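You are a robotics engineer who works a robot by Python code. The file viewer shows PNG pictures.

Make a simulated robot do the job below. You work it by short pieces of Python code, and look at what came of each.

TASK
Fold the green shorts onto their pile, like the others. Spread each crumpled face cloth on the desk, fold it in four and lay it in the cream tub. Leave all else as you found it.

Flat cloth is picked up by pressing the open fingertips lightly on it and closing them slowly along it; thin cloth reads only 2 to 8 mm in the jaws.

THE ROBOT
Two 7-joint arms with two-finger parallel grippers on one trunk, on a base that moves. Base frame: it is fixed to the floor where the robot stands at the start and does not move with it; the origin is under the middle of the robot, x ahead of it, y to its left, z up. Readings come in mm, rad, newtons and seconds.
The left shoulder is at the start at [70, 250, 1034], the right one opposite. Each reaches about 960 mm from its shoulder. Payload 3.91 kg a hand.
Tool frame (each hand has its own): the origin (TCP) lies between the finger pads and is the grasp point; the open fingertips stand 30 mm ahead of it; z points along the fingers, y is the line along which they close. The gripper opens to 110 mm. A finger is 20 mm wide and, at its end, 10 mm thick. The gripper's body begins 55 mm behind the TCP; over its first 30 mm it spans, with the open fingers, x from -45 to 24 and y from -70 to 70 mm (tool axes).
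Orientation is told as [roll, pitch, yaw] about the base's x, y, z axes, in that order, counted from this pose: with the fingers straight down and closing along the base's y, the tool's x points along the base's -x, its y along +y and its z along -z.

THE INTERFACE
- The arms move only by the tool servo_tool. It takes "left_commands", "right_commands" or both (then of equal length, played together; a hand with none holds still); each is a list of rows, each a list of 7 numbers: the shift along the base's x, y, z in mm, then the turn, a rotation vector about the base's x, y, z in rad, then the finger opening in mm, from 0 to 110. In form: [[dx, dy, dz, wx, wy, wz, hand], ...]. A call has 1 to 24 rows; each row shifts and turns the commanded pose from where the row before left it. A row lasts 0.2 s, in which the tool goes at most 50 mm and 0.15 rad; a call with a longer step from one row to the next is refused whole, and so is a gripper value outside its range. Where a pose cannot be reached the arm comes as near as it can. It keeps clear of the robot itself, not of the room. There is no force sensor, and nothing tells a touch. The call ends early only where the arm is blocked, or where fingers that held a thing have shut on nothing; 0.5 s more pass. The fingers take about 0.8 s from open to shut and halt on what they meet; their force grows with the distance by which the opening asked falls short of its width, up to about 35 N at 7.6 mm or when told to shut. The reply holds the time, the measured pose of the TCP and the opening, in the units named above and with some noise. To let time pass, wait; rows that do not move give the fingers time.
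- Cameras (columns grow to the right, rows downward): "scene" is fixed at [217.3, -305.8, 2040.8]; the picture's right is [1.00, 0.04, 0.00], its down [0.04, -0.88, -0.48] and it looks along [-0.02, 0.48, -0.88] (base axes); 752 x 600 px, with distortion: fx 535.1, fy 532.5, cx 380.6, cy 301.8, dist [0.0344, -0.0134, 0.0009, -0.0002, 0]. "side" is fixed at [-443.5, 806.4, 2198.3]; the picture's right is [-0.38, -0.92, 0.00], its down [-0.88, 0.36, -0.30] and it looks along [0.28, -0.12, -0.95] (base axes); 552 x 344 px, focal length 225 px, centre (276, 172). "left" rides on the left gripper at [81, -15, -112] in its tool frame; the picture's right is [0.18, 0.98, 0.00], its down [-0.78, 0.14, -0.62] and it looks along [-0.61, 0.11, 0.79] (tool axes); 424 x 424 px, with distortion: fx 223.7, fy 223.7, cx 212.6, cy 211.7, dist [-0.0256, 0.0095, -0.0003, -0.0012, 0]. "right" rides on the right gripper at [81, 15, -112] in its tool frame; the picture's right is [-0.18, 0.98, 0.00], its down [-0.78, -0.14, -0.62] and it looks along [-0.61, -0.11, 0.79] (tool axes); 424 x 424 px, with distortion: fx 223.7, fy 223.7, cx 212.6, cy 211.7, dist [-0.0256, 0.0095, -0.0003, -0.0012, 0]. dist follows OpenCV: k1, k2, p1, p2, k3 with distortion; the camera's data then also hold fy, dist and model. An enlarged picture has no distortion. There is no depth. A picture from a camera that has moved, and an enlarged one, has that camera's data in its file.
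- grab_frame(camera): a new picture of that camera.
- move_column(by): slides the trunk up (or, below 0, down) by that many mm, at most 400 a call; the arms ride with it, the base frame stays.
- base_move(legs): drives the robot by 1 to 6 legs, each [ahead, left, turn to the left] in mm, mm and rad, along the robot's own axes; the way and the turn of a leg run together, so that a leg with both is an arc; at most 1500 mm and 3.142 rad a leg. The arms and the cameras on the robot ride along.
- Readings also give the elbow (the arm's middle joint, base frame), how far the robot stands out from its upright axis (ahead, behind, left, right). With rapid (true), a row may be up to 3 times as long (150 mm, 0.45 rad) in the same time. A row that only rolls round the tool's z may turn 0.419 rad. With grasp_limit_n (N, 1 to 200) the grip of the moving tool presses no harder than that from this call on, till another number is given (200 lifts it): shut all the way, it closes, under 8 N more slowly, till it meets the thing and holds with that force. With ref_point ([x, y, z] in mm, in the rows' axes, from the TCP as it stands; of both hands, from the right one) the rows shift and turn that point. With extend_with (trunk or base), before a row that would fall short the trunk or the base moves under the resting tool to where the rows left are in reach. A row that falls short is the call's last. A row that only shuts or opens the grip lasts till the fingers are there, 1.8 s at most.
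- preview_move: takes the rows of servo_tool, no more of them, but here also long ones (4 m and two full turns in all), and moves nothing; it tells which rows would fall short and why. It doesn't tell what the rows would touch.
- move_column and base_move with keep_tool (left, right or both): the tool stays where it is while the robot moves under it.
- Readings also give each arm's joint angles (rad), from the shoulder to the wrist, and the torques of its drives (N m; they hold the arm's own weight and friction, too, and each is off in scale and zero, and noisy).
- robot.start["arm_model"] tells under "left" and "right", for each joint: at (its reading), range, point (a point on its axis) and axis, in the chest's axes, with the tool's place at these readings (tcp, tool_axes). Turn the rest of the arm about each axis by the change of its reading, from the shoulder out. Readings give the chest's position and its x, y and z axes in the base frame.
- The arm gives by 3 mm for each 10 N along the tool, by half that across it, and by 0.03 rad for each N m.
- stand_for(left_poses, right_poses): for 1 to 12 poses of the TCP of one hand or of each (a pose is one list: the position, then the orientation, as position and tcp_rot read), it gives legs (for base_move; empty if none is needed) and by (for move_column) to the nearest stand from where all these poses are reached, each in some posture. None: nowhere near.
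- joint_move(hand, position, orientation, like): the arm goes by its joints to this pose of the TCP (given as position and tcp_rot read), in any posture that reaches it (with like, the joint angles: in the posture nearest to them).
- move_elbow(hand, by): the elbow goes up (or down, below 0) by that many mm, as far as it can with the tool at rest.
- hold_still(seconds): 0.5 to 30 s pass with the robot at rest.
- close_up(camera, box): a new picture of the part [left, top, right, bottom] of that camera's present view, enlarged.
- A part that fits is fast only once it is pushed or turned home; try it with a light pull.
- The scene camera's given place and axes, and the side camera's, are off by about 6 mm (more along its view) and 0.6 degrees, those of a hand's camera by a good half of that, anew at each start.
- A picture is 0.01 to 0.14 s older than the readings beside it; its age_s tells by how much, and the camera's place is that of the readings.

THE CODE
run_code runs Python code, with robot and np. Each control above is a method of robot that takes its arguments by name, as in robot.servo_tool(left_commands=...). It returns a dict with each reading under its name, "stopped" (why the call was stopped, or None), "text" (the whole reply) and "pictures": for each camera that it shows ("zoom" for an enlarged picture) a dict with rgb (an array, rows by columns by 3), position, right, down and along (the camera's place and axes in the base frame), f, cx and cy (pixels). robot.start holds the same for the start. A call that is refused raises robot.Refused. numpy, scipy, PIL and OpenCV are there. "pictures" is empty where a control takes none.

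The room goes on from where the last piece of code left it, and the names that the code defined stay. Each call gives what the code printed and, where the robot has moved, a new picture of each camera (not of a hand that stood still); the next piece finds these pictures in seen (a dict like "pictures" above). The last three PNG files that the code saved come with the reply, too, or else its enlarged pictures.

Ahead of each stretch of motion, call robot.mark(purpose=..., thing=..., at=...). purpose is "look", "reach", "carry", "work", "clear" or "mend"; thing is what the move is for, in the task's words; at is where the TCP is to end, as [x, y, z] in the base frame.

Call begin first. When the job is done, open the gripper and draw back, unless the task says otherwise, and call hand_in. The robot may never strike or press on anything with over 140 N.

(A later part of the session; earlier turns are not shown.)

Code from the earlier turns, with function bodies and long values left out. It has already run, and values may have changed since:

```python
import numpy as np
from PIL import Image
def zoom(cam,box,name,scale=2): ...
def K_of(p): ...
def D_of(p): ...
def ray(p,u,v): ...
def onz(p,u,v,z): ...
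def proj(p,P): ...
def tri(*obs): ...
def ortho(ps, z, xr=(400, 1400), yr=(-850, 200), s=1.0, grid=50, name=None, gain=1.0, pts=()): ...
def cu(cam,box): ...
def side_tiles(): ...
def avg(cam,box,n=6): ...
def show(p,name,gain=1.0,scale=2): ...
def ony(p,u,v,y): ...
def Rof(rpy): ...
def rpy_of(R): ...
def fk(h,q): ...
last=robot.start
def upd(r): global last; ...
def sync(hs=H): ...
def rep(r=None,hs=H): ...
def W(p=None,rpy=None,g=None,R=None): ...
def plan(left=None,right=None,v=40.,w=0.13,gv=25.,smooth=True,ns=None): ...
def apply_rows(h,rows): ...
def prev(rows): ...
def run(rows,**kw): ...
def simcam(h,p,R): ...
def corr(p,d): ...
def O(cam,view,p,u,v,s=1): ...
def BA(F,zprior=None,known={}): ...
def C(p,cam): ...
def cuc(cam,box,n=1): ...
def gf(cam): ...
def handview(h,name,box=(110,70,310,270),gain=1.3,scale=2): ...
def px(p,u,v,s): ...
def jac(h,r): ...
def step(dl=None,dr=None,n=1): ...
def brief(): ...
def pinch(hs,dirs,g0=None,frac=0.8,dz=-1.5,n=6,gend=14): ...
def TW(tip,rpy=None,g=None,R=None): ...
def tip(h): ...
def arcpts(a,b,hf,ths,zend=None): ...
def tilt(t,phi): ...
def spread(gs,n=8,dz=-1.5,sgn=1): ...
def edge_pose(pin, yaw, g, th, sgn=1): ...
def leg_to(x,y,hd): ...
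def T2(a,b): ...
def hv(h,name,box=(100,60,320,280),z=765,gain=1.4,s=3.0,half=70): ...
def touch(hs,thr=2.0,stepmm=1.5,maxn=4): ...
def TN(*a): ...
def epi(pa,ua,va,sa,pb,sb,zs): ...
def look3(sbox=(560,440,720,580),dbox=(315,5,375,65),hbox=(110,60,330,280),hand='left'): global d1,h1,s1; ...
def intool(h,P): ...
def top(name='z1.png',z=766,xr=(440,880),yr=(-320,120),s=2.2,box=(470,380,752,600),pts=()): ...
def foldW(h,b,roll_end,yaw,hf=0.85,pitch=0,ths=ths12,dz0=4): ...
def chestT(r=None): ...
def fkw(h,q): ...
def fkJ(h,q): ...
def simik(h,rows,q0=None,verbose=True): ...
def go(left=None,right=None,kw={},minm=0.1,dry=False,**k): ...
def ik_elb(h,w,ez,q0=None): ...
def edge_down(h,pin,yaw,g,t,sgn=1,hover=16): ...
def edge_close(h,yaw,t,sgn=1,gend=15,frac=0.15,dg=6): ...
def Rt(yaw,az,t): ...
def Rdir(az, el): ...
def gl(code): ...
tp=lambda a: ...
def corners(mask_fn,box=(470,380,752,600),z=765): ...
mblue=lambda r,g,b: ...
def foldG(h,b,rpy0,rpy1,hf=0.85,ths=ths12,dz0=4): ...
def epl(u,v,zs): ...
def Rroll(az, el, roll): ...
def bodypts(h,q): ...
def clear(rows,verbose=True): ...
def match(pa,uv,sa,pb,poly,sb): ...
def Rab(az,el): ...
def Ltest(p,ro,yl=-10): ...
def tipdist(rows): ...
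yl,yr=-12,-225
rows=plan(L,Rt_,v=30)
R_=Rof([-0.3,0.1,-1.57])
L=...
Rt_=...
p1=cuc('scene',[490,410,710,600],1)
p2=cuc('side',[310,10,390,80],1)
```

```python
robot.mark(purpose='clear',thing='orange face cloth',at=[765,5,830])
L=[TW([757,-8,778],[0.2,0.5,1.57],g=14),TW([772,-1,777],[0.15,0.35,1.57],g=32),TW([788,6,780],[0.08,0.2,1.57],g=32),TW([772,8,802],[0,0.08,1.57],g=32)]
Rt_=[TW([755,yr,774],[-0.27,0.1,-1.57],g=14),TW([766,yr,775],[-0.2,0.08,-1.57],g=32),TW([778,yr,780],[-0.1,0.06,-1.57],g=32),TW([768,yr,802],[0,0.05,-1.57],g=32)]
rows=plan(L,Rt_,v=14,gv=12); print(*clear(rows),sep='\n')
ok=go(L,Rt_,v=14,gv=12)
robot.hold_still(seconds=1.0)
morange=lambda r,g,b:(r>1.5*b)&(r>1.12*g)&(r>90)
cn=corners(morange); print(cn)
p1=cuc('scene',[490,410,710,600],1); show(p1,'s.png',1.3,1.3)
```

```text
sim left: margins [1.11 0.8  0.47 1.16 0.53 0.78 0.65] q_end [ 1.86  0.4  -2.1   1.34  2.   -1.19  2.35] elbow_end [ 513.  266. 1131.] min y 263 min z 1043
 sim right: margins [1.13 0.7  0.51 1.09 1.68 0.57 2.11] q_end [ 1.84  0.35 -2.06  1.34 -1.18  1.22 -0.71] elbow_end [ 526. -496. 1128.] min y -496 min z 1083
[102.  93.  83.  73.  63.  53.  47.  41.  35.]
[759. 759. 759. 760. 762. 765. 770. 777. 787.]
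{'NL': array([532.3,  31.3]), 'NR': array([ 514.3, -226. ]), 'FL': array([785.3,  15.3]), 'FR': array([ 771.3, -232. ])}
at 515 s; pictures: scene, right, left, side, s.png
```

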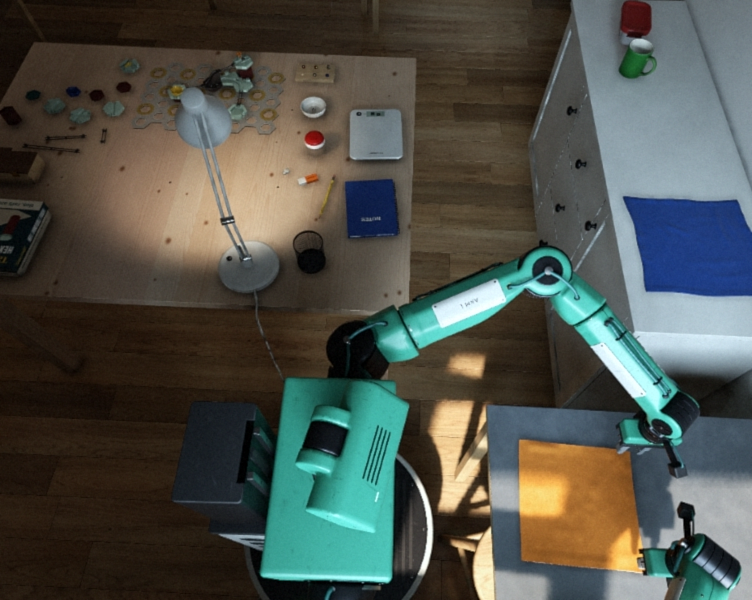

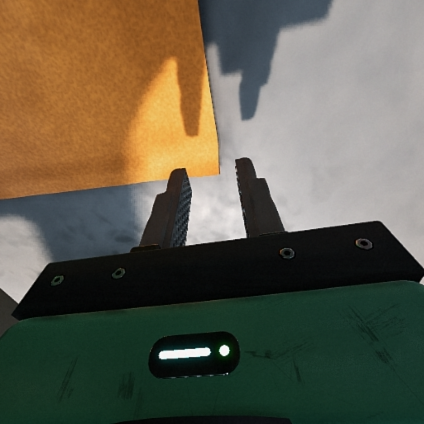

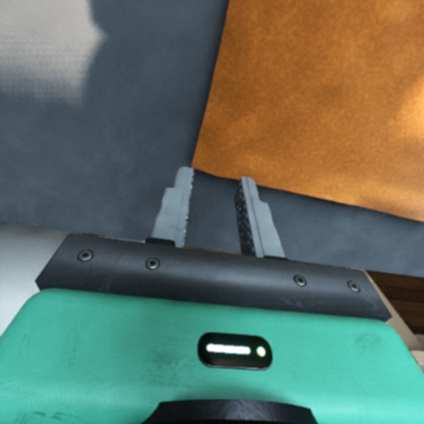

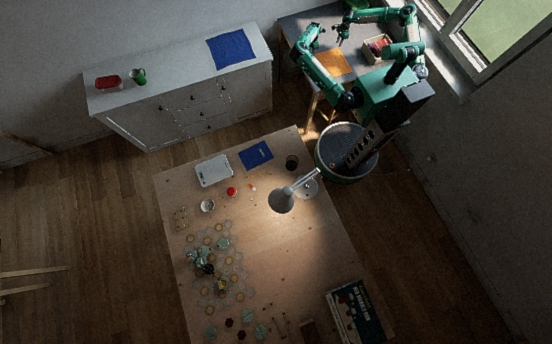

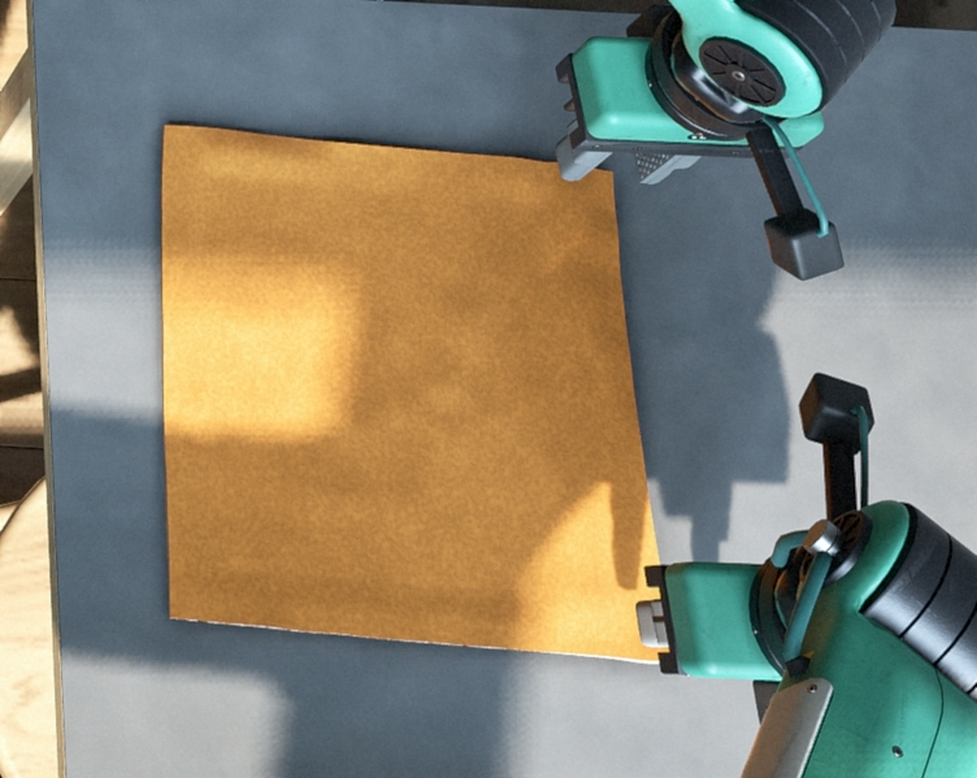

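```python
pL=hv('left','L',z=763.5); pR=hv('right','R',z=765.5)
import os
Image.open('Lb.png').save('Lb.png'); Image.open('Rb.png').save('Rb.png')
fl=gf('left'); fr=gf('right')
print('FL',onz(fl,192,168,763.5).round(1),'FR',onz(fr,219,174,765.5).round(1))
print('scene FR',onz(p1,*px(p1,660,661,1.3),765).round(1))
```

```text
FL [788.1  13.4 763.5] FR [ 771.2 -241.6  765.5]
scene FR [ 766. -236.  765.]
at 515 s; pictures: Ra.png, Lb.png, Rb.png
```

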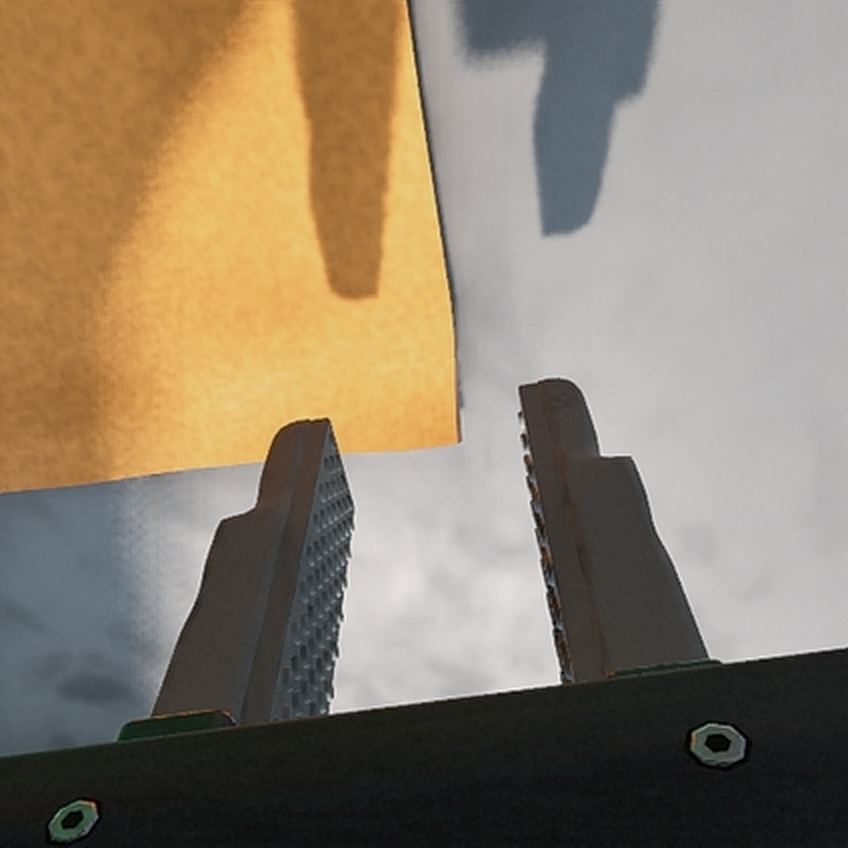

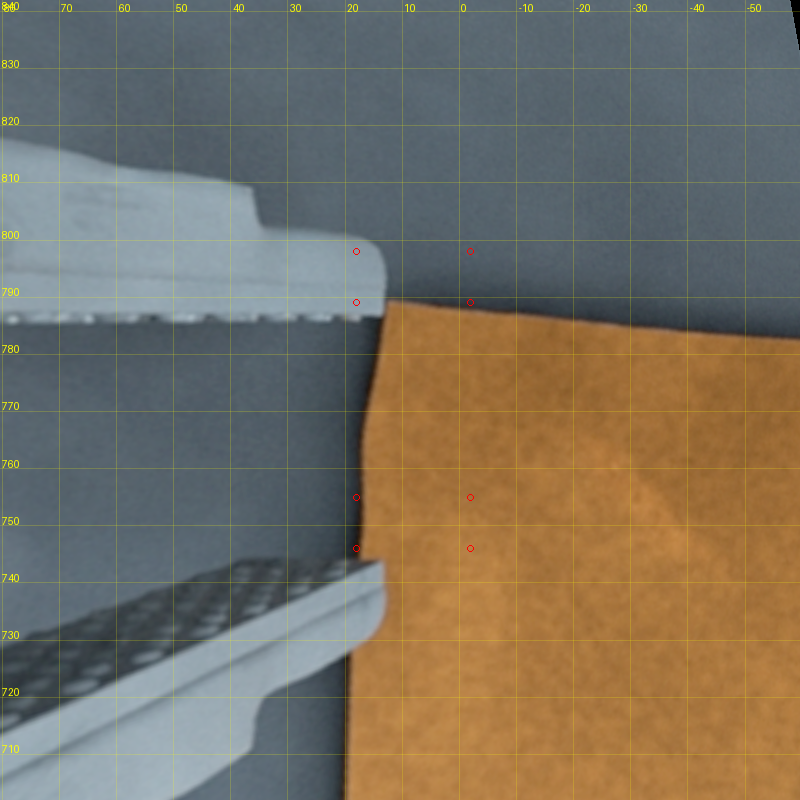

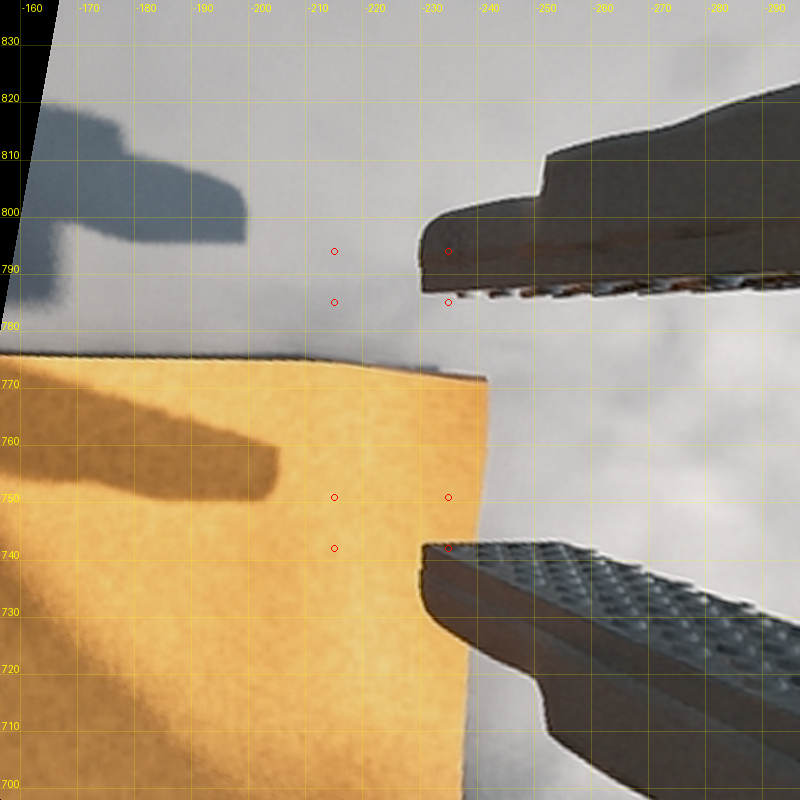

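```python
robot.mark(purpose="reach",thing="orange face cloth",at=[760,-226,794])
RLp=Rof([0,0.10,1.52]); RRp=Rof([0,0.08,-1.62])
L=[TW([774,-1,775],R=RLp,g=32),TW([774,-1,763.5],R=RLp,g=32)]; Rt_=[TW([759.5,-224,775],R=RRp,g=32),TW([759.5,-224,764],R=RRp,g=32)]
print(*clear(plan(L,Rt_,v=[25,10])),sep='\n')
ok=go(L,Rt_,v=[25,10]); brief()
if ok:
    touch(['left','right'],thr=1.5)
    pinch(['left','right'],[[-1,0.055],[-1,0.055]],dz=0,n=4,gend=13,frac=0.6); brief()
    handview('left','s1.png'); handview('right','s2.png',gain=1.6)
    print(corners(morange))
```

```text
sim left: margins [1.13 0.79 0.46 1.18 0.86 0.84 0.68] q_end [ 1.8   0.38 -2.11  1.32  1.99 -1.14  2.29] elbow_end [ 520.  258. 1109.] min y 258 min z 1109
 sim right: margins [1.14 0.76 0.48 1.14 1.66 0.83 2.33] q_end [ 1.8   0.36 -2.09  1.37 -1.2   1.14 -0.64] elbow_end [ 528. -502. 1111.] min y -503 min z 1111
[32. 33. 33. 33.]
[771. 760. 753. 748.]
left [773.2, 2.1, 794.1] dz 0.7 gap 32.2 tq [28.58, -2.02, 5.2, -1.78] | right [759.3, -227.1, 796.3] dz 2.4 gap 31.8 tq [26.83, -0.86, 9.2, -2.74]
left [773.2, 2.1, 793.8] dz 1.9 gap 32.2 tq [25.45, -1.8, 4.97, -1.31] | right [758.9, -227.1, 796.3] dz 2.4 gap 31.6 tq [26.52, -0.48, 8.63, -2.12]
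left [768.4, 2.2, 794.2] dz 2.3 gap 5.4 tq [25.34, -1.74, 4.42, -0.36] | right [753.4, -226.9, 796.2] dz 2.3 gap 5.2 tq [26.43, -0.36, 8.61, -2.06]
{'NL': array([540. ,  31.3]), 'NR': array([ 522.3, -226.7]), 'FL': array([744.3,  19.3]), 'FR': array([ 737.3, -233.3])}
at 523 s; pictures: scene, right, left, side, s1.png, s2.png
```

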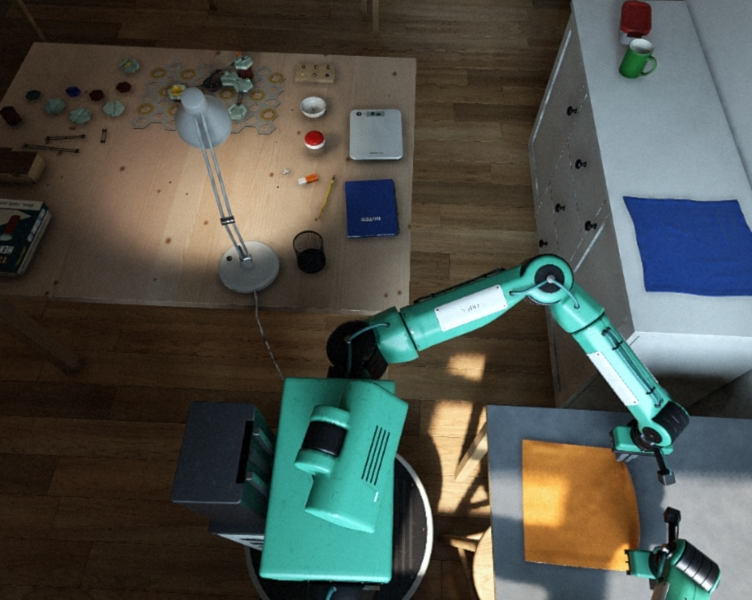

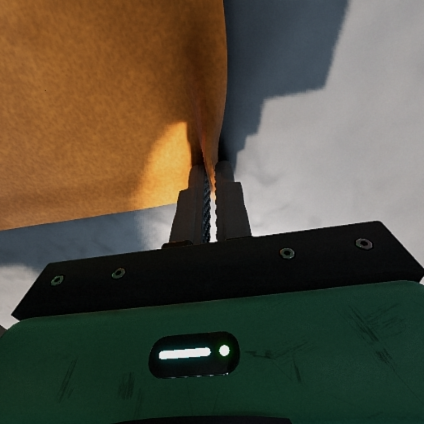

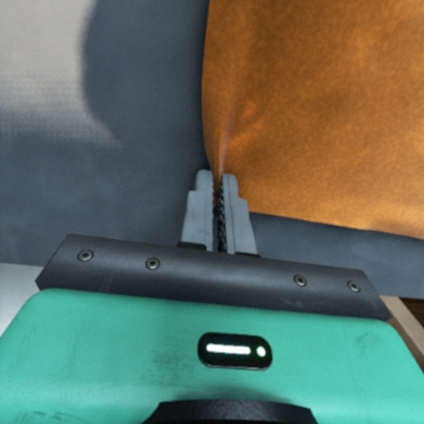

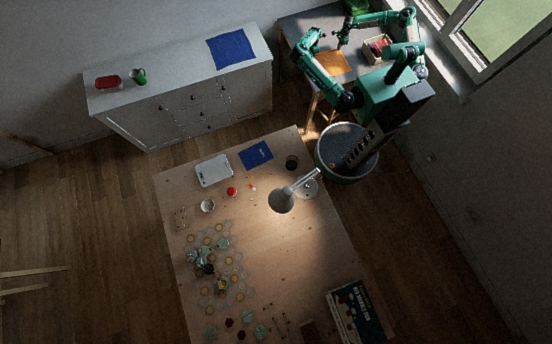

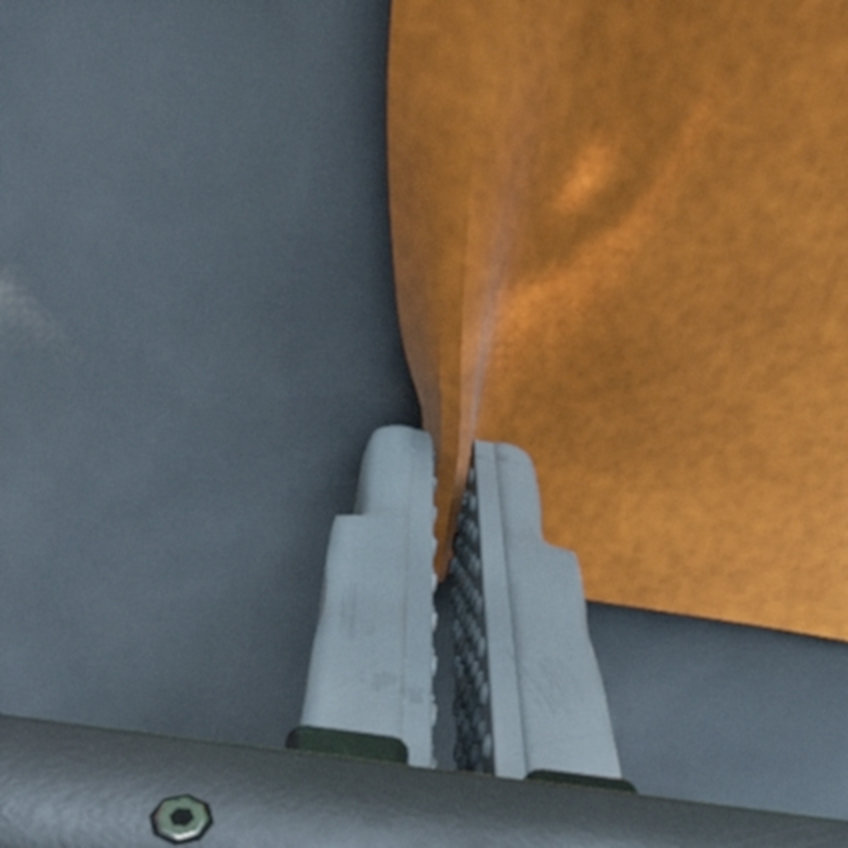

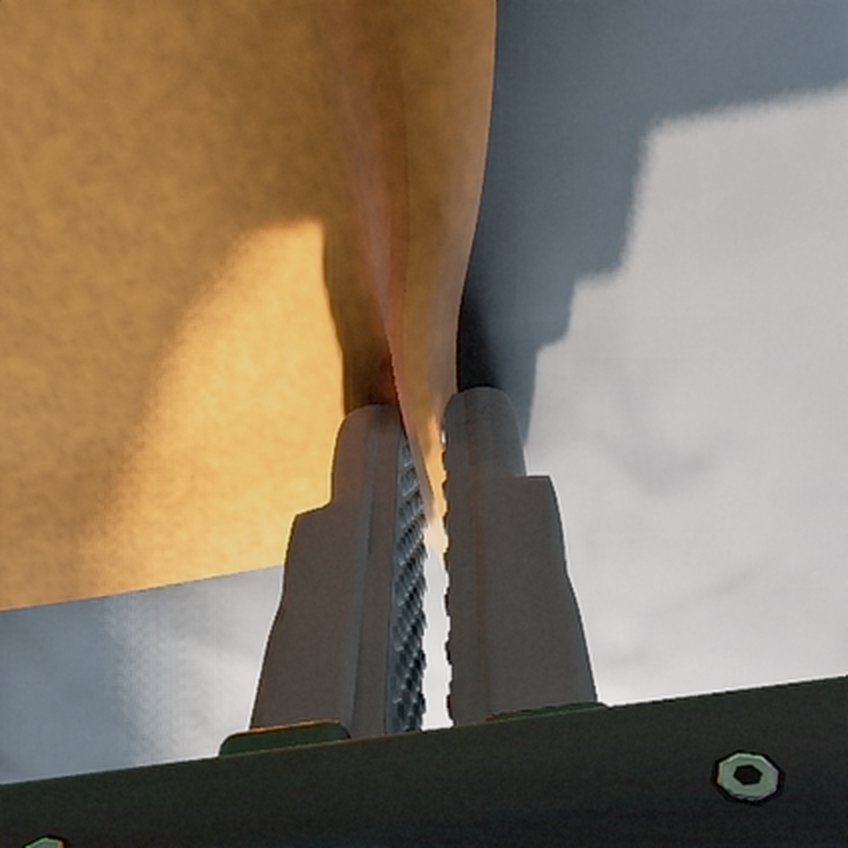

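```python
bL=np.array([583,10.5,777.]); bR=np.array([564,-213,778.])
Rf=foldG('right',bR,[0,0.08,-1.62],[0.4,0.08,-1.62])
for r1 in ([-0.18,0.3,1.38],[-0.3,0.3,1.38],[-0.3,0.2,1.4],[-0.4,0.3,1.35],[-0.25,0.25,1.45]):
    Lf=foldG('left',bL,[0,0.1,1.52],r1); rows=plan(Lf,Rf,v=30); mg,E,Q=simik('left',rows['left'],verbose=False); c=clear(rows,False); print(r1,mg.round(2),c[0].min(),tipdist(rows).max())
```

```text
[-0.18, 0.3, 1.38] [0.92 0.8  0.37 0.39 0.86 0.85 0.35] 33.0 224.0
[-0.3, 0.3, 1.38] [0.89 0.8  0.32 0.31 0.86 0.85 0.16] 33.0 224.0
[-0.3, 0.2, 1.4] [0.86 0.8  0.3  0.31 0.86 0.85 0.05] 33.0 224.0
[-0.4, 0.3, 1.35] [0.88 0.8  0.31 0.26 0.86 0.85 0.03] 33.0 224.0
[-0.25, 0.25, 1.45] [0.88 0.8  0.31 0.33 0.86 0.85 0.09] 33.0 224.0
at 523 s; pictures: none, as the robot has not moved
```

```python
robot.mark(purpose="work",thing="orange face cloth",at=[552,-215,806])
Lf=foldG('left',bL,[0,0.1,1.52],[-0.27,0.28,1.38])
ok=go(left=Lf,right=Rf,v=30); brief()
top('s1.png',z=770)
pl=gf('left'); pr=gf('right')
ortho([pl],765,xr=(500,700),yr=(-110,60),s=4,grid=10,name='s2.png',gain=1.5)
ortho([pr],767,xr=(490,690),yr=(-270,-100),s=4,grid=10,name='s3.png',gain=1.5)
```

```text
left [575.7, 19.9, 803.5] dz -1.3 gap 4.8 tq [21.46, -3.29, 6.88, 0.66] | right [551.9, -214.7, 807.5] dz 2.0 gap 5.0 tq [20.45, -0.33, 7.37, -0.37]
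at 526 s; pictures: scene, right, left, side, s1.png, s2.png, s3.png
```

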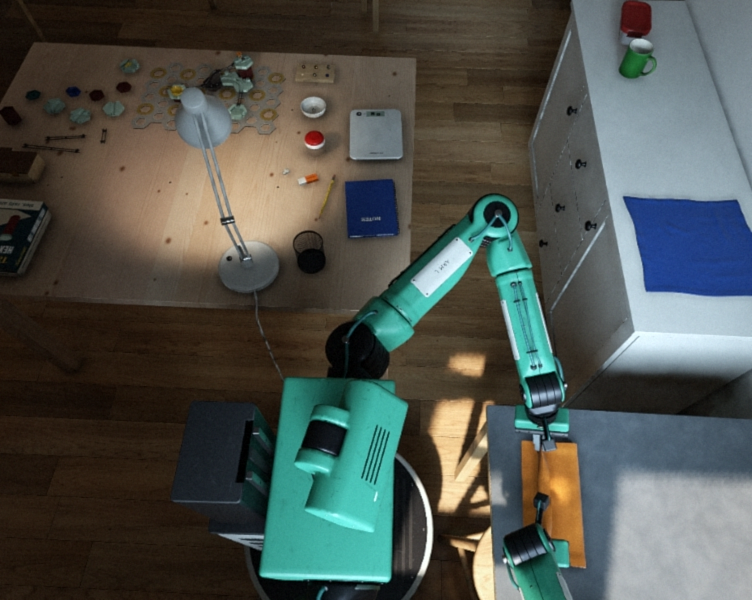

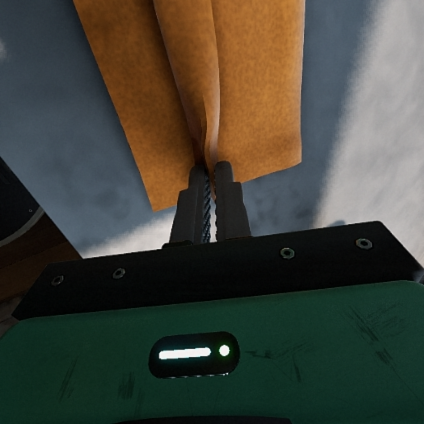

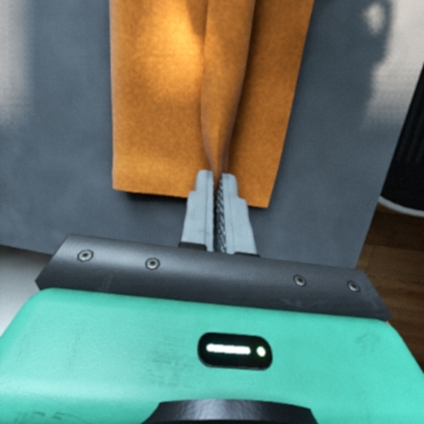

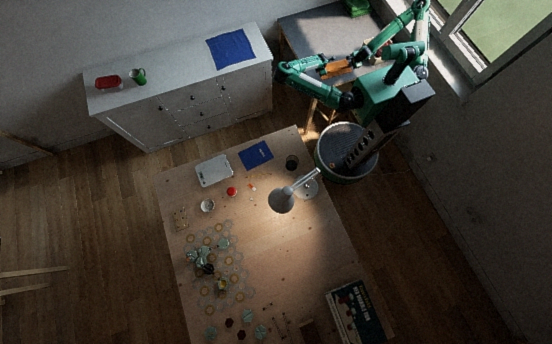

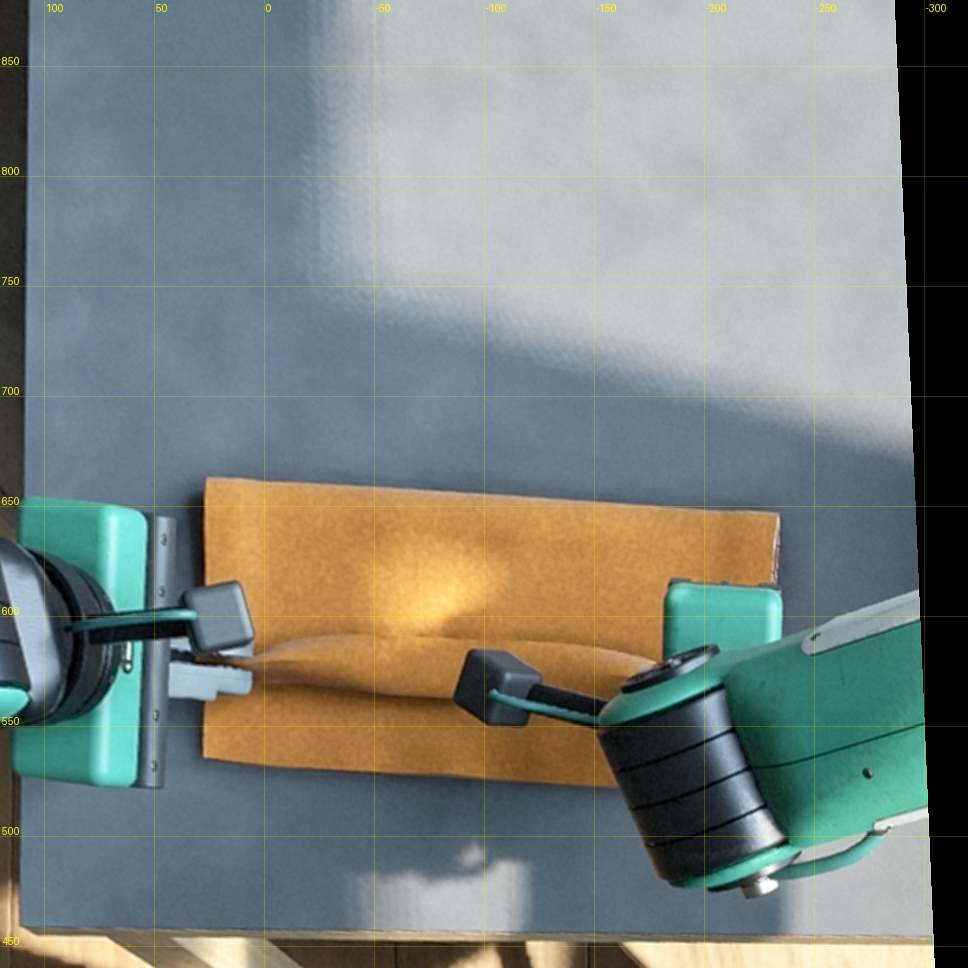

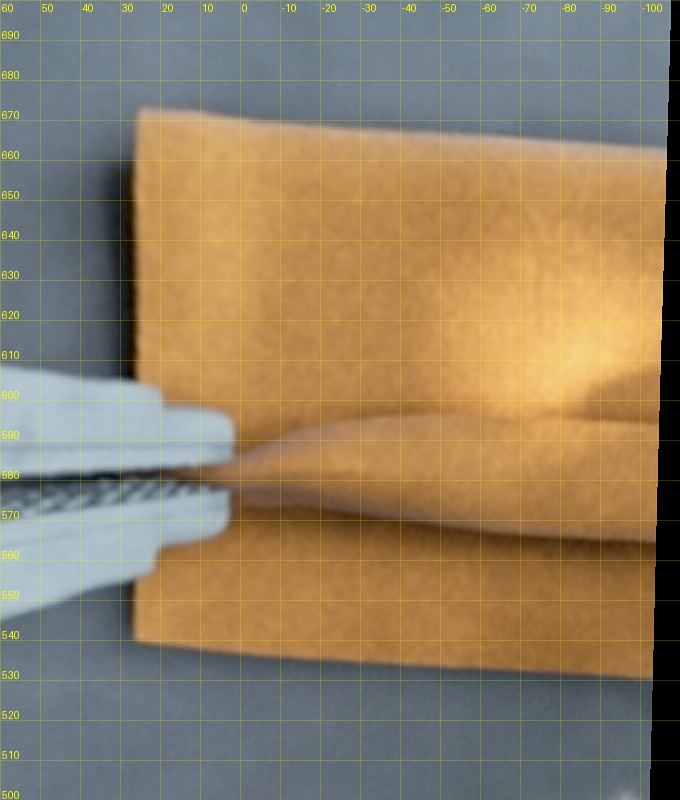

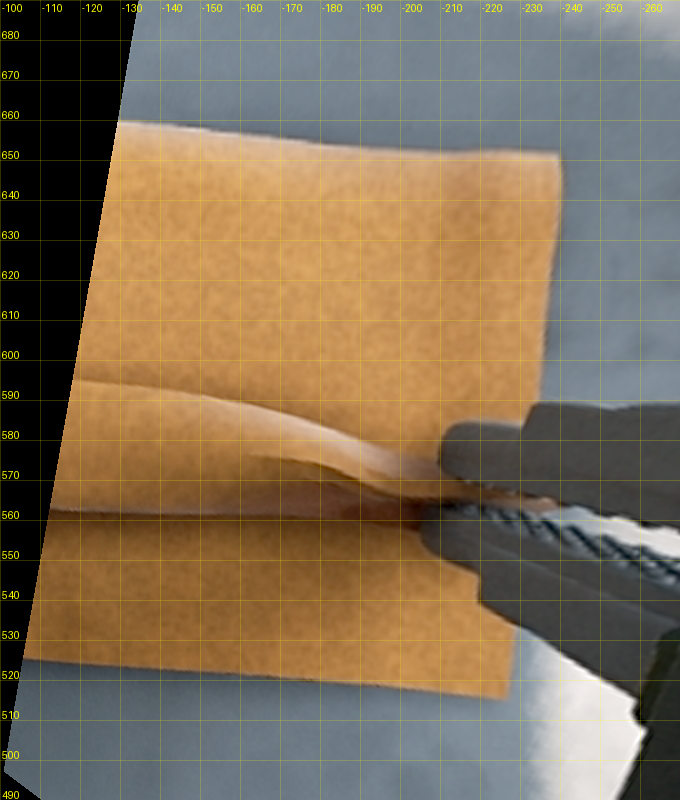

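```python
Lw=[TW([579,10.5,777],[-0.27,0.28,1.38]),TW([578,10.5,779],[-0.14,0.15,1.42],28),TW([552,12,781],[-0.03,0.08,1.45],28),TW([552,18,812],[0,0.05,1.3],32),TW([600,12,812],[-0.09,0,-0.05],42)]
Rw=[TW([559,-213,778],[0.4,0.08,-1.62]),TW([558,-213,780],[0.2,0.05,-1.62],28),TW([532,-211.5,782],[0.05,0.03,-1.62],28),TW([535,-228,818],[0,0,-1.8],32),TW([715,-385,880],[0,0,-3.14],50)]
kw=dict(v=[8,10,14,25,40],gv=12,w=0.14)
rows=plan(Lw,Rw,**kw); print(*clear(rows),sep='\n')
robot.mark(purpose="reach",thing="orange face cloth",at=[600,15,842])
ok=go(Lw,Rw,**kw); brief()
top('s1.png',z=769)
pl=gf('left'); ortho([pl],767,xr=(500,700),yr=(-110,60),s=4,grid=10,name='s2.png',gain=1.5)
d1=cuc('side',[310,35,370,85],2); show(d1,'s3.png',1.6,2)
```

```text
sim left: margins [0.97 1.07 0.45 0.32 1.09 0.79 0.2 ] q_end [ 1.89  0.67 -1.98  1.97  1.77 -1.21  1.15] elbow_end [ 459.  360. 1129.] min y 359 min z 1114
 sim right: margins [0.75 0.84 0.24 0.23 0.86 0.77 2.3 ] q_end [ 2.18  0.63 -2.32  1.6  -1.07  1.24  0.7 ] elbow_end [ 435. -600. 1213.] min y -604 min z 1189
[ 68.  59.  48.  39.  30.  23.  28.  42.  67.  98. 128. 141. 161. 181.
 188. 201. 220. 246.]
[762. 762. 763. 764. 765. 766. 782. 797. 797. 797. 797. 797. 797. 797.
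 797. 797. 797. 797.]
left [599.3, 14.2, 840.7] dz -1.2 gap 40.8 tq [24.13, -2.63, 7.89, -0.22] | right [714.7, -384.9, 911.1] dz 1.1 gap 51.2 tq [23.12, -5.52, 10.07, -3.33]
at 531 s; pictures: scene, right, left, side, s1.png, s2.png, s3.png
```

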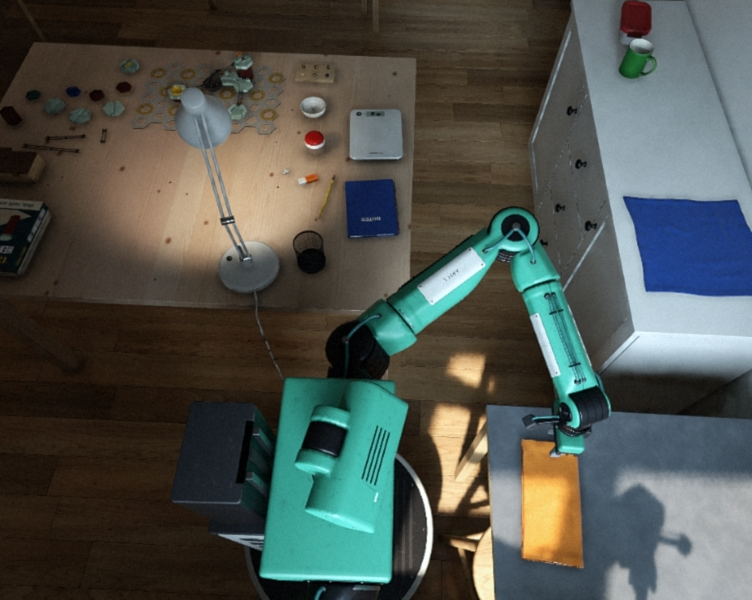

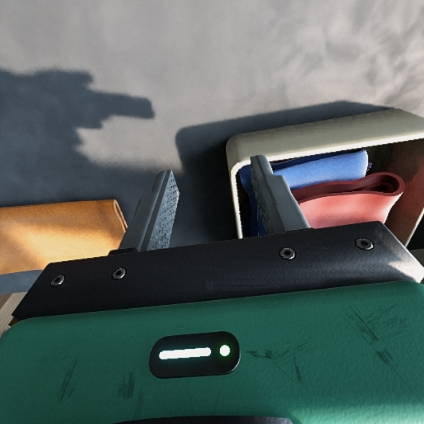

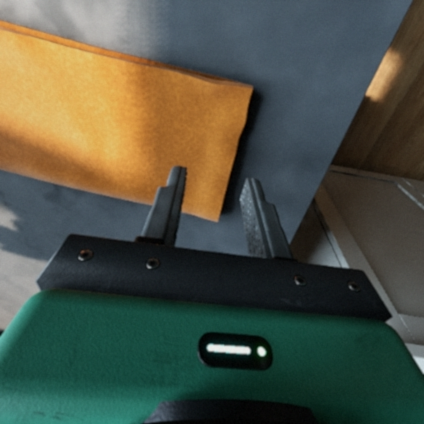

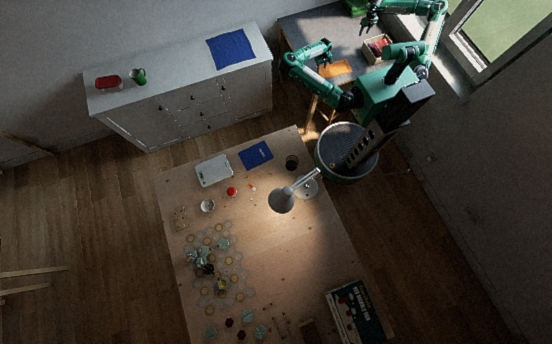

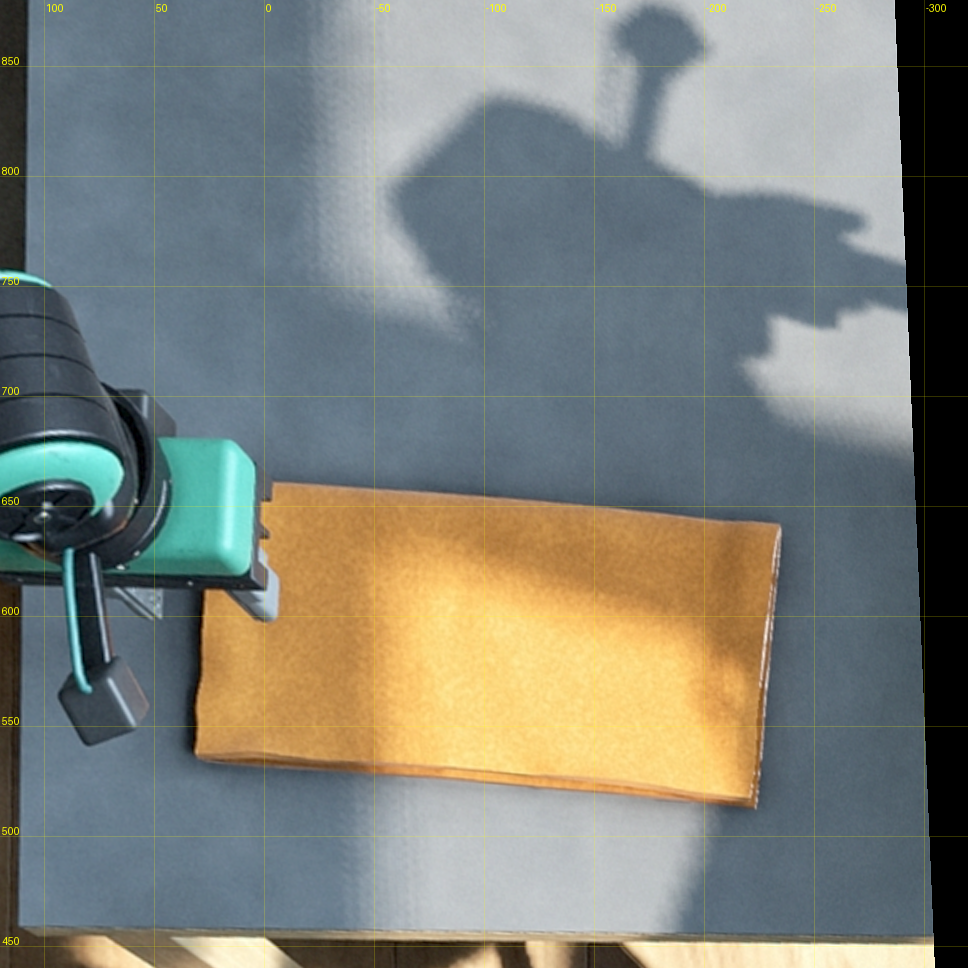

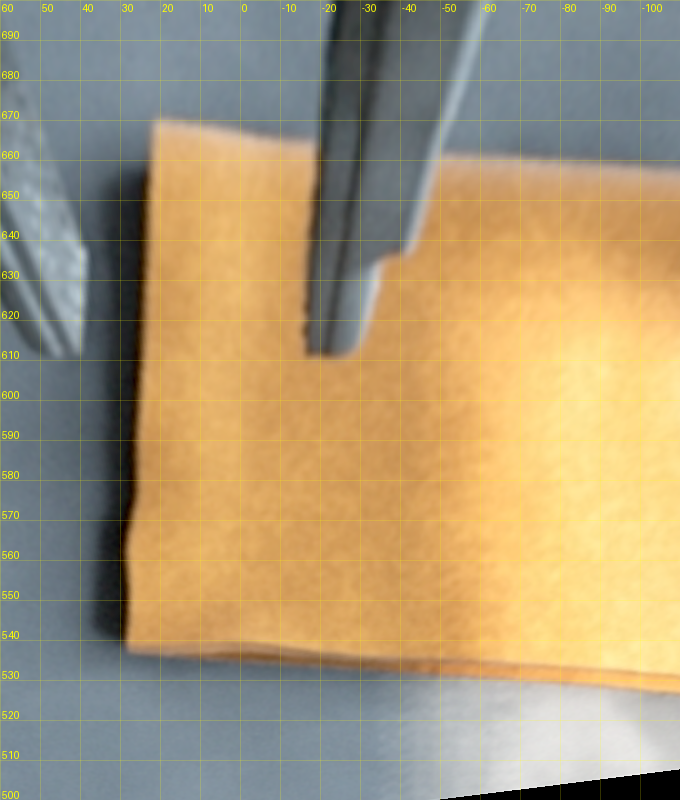

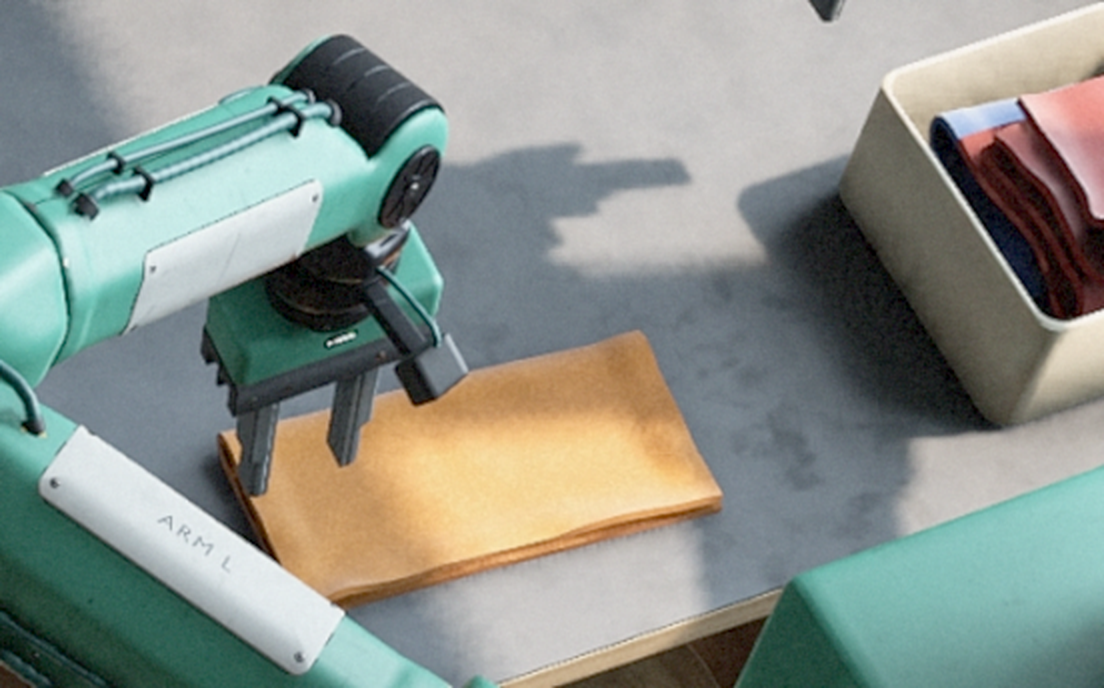

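```python
yw=-0.07
robot.mark(purpose="reach",thing="orange face cloth",at=[599,10,792])
ok=edge_down('left',[597.5,-13,764.3],yw,42,4.5); brief()
if ok:
    touch(['left'],thr=1.7,maxn=2,stepmm=1.2)
    edge_close('left',yw,4.5); brief()
    handview('left','s1.png',(100,40,340,280),1.5,2)
    top('s2.png',z=769)
    print(tip('left'))
```

```text
left [598.1, 10.3, 793.6] dz 1.4 gap 40.8 tq [20.47, -2.57, 5.87, 0.6] | right [714.4, -384.4, 911.5] dz 1.5 gap 51.2 tq [23.15, -5.09, 9.6, -3.59]
left [598.2, 10.7, 793.2] dz 2.2 gap 41.0 tq [20.14, -2.71, 5.27, 0.04] | right [714.5, -384.5, 911.1] dz 1.1 gap 51.2 tq [23.47, -5.1, 9.83, -3.34]
left [597.9, 3.2, 795.3] dz 4.4 gap 8.4 tq [19.39, -1.56, 3.38, 0.35] | right [714.4, -384.8, 911.1] dz 1.1 gap 51.2 tq [23.66, -5.06, 9.75, -3.33]
[598.29555184  -1.65354267 761.56590909]
at 536 s; pictures: scene, left, side, s1.png, s2.png
```

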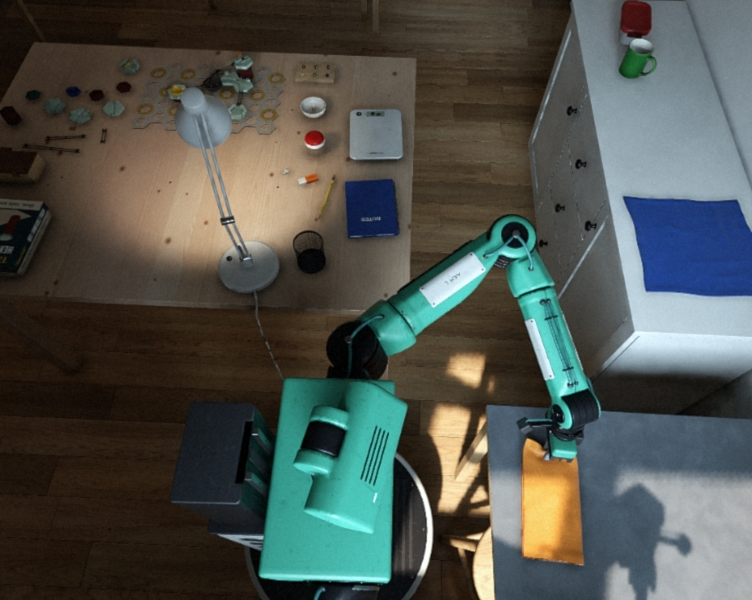

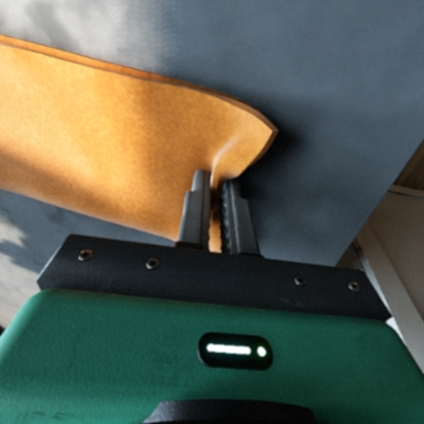

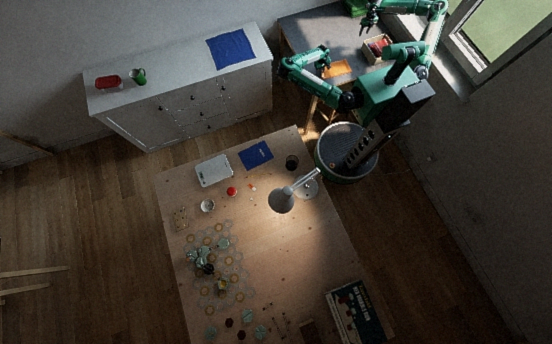

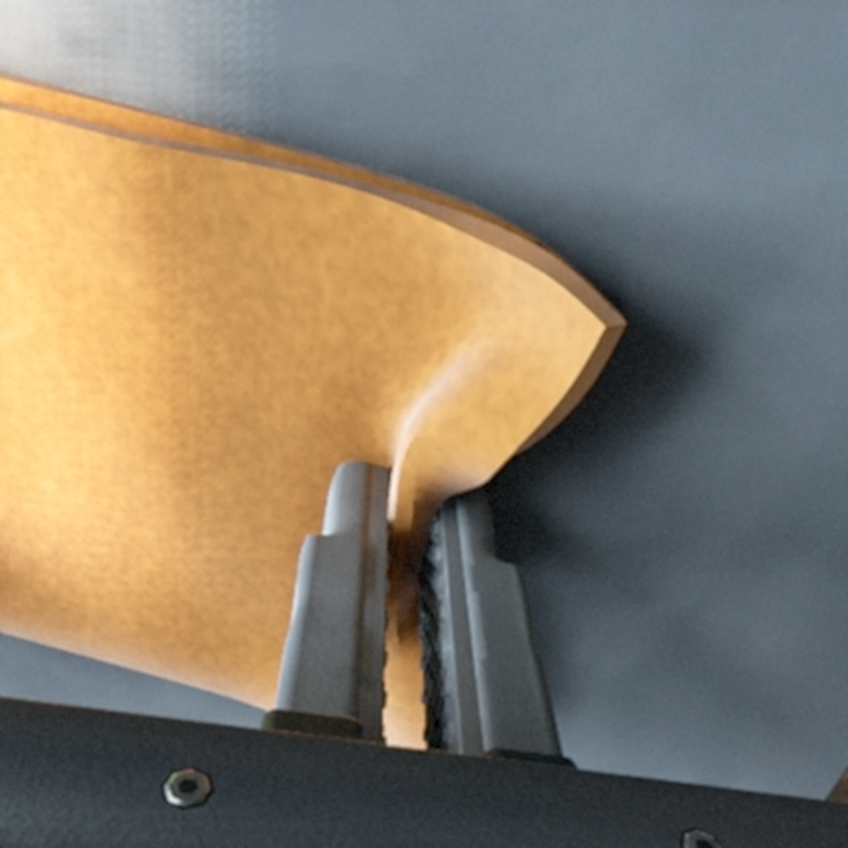

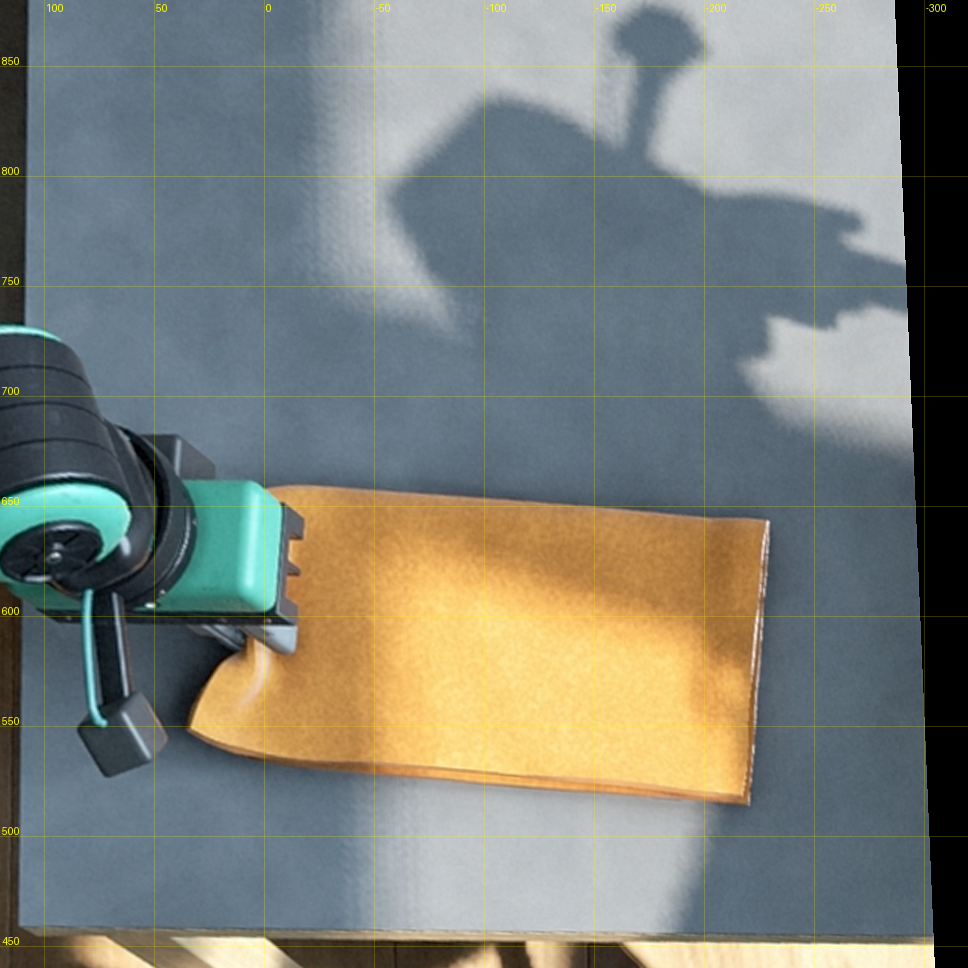

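```python
Lf=foldG('left',[583,-192,782],[-0.2,0,yw],[0.48,0,yw-0.01])
rows=plan(Lf,v=32); c=clear(rows); print(*c,sep='\n')
if c[0].min()>40:
    robot.mark(purpose="work",thing="orange face cloth",at=[582,-206,809])
    ok=go(left=Lf,v=32); brief()
    top('s1.png',z=772)
    pl=gf('left'); show(pl,'s2.png',1.5,2); ortho([pl],766,xr=(480,700),yr=(-270,-60),s=3.5,grid=10,name='s3.png',gain=1.5)
```

```text
sim left: margins [0.99 0.23 0.52 0.54 0.96 0.41 1.58] q_end [ 1.87 -0.18 -2.05  1.48  1.88 -1.57  1.42] elbow_end [ 527.   36. 1139.] min y 36 min z 1104
[247. 228. 204. 178. 151. 126. 104.  88.  72.  53.  44.  43.]
[772. 792. 810. 825. 835. 840. 839. 833. 822. 806. 787. 766.]
left [581.6, -205.4, 807.6] dz -1.0 gap 7.4 tq [26.26, 3.07, 6.13, -2.2] | right [714.5, -385.2, 911.3] dz 1.3 gap 51.2 tq [23.41, -4.4, 9.65, -3.29]
at 539 s; pictures: scene, left, side, s1.png, s2.png, s3.png
```

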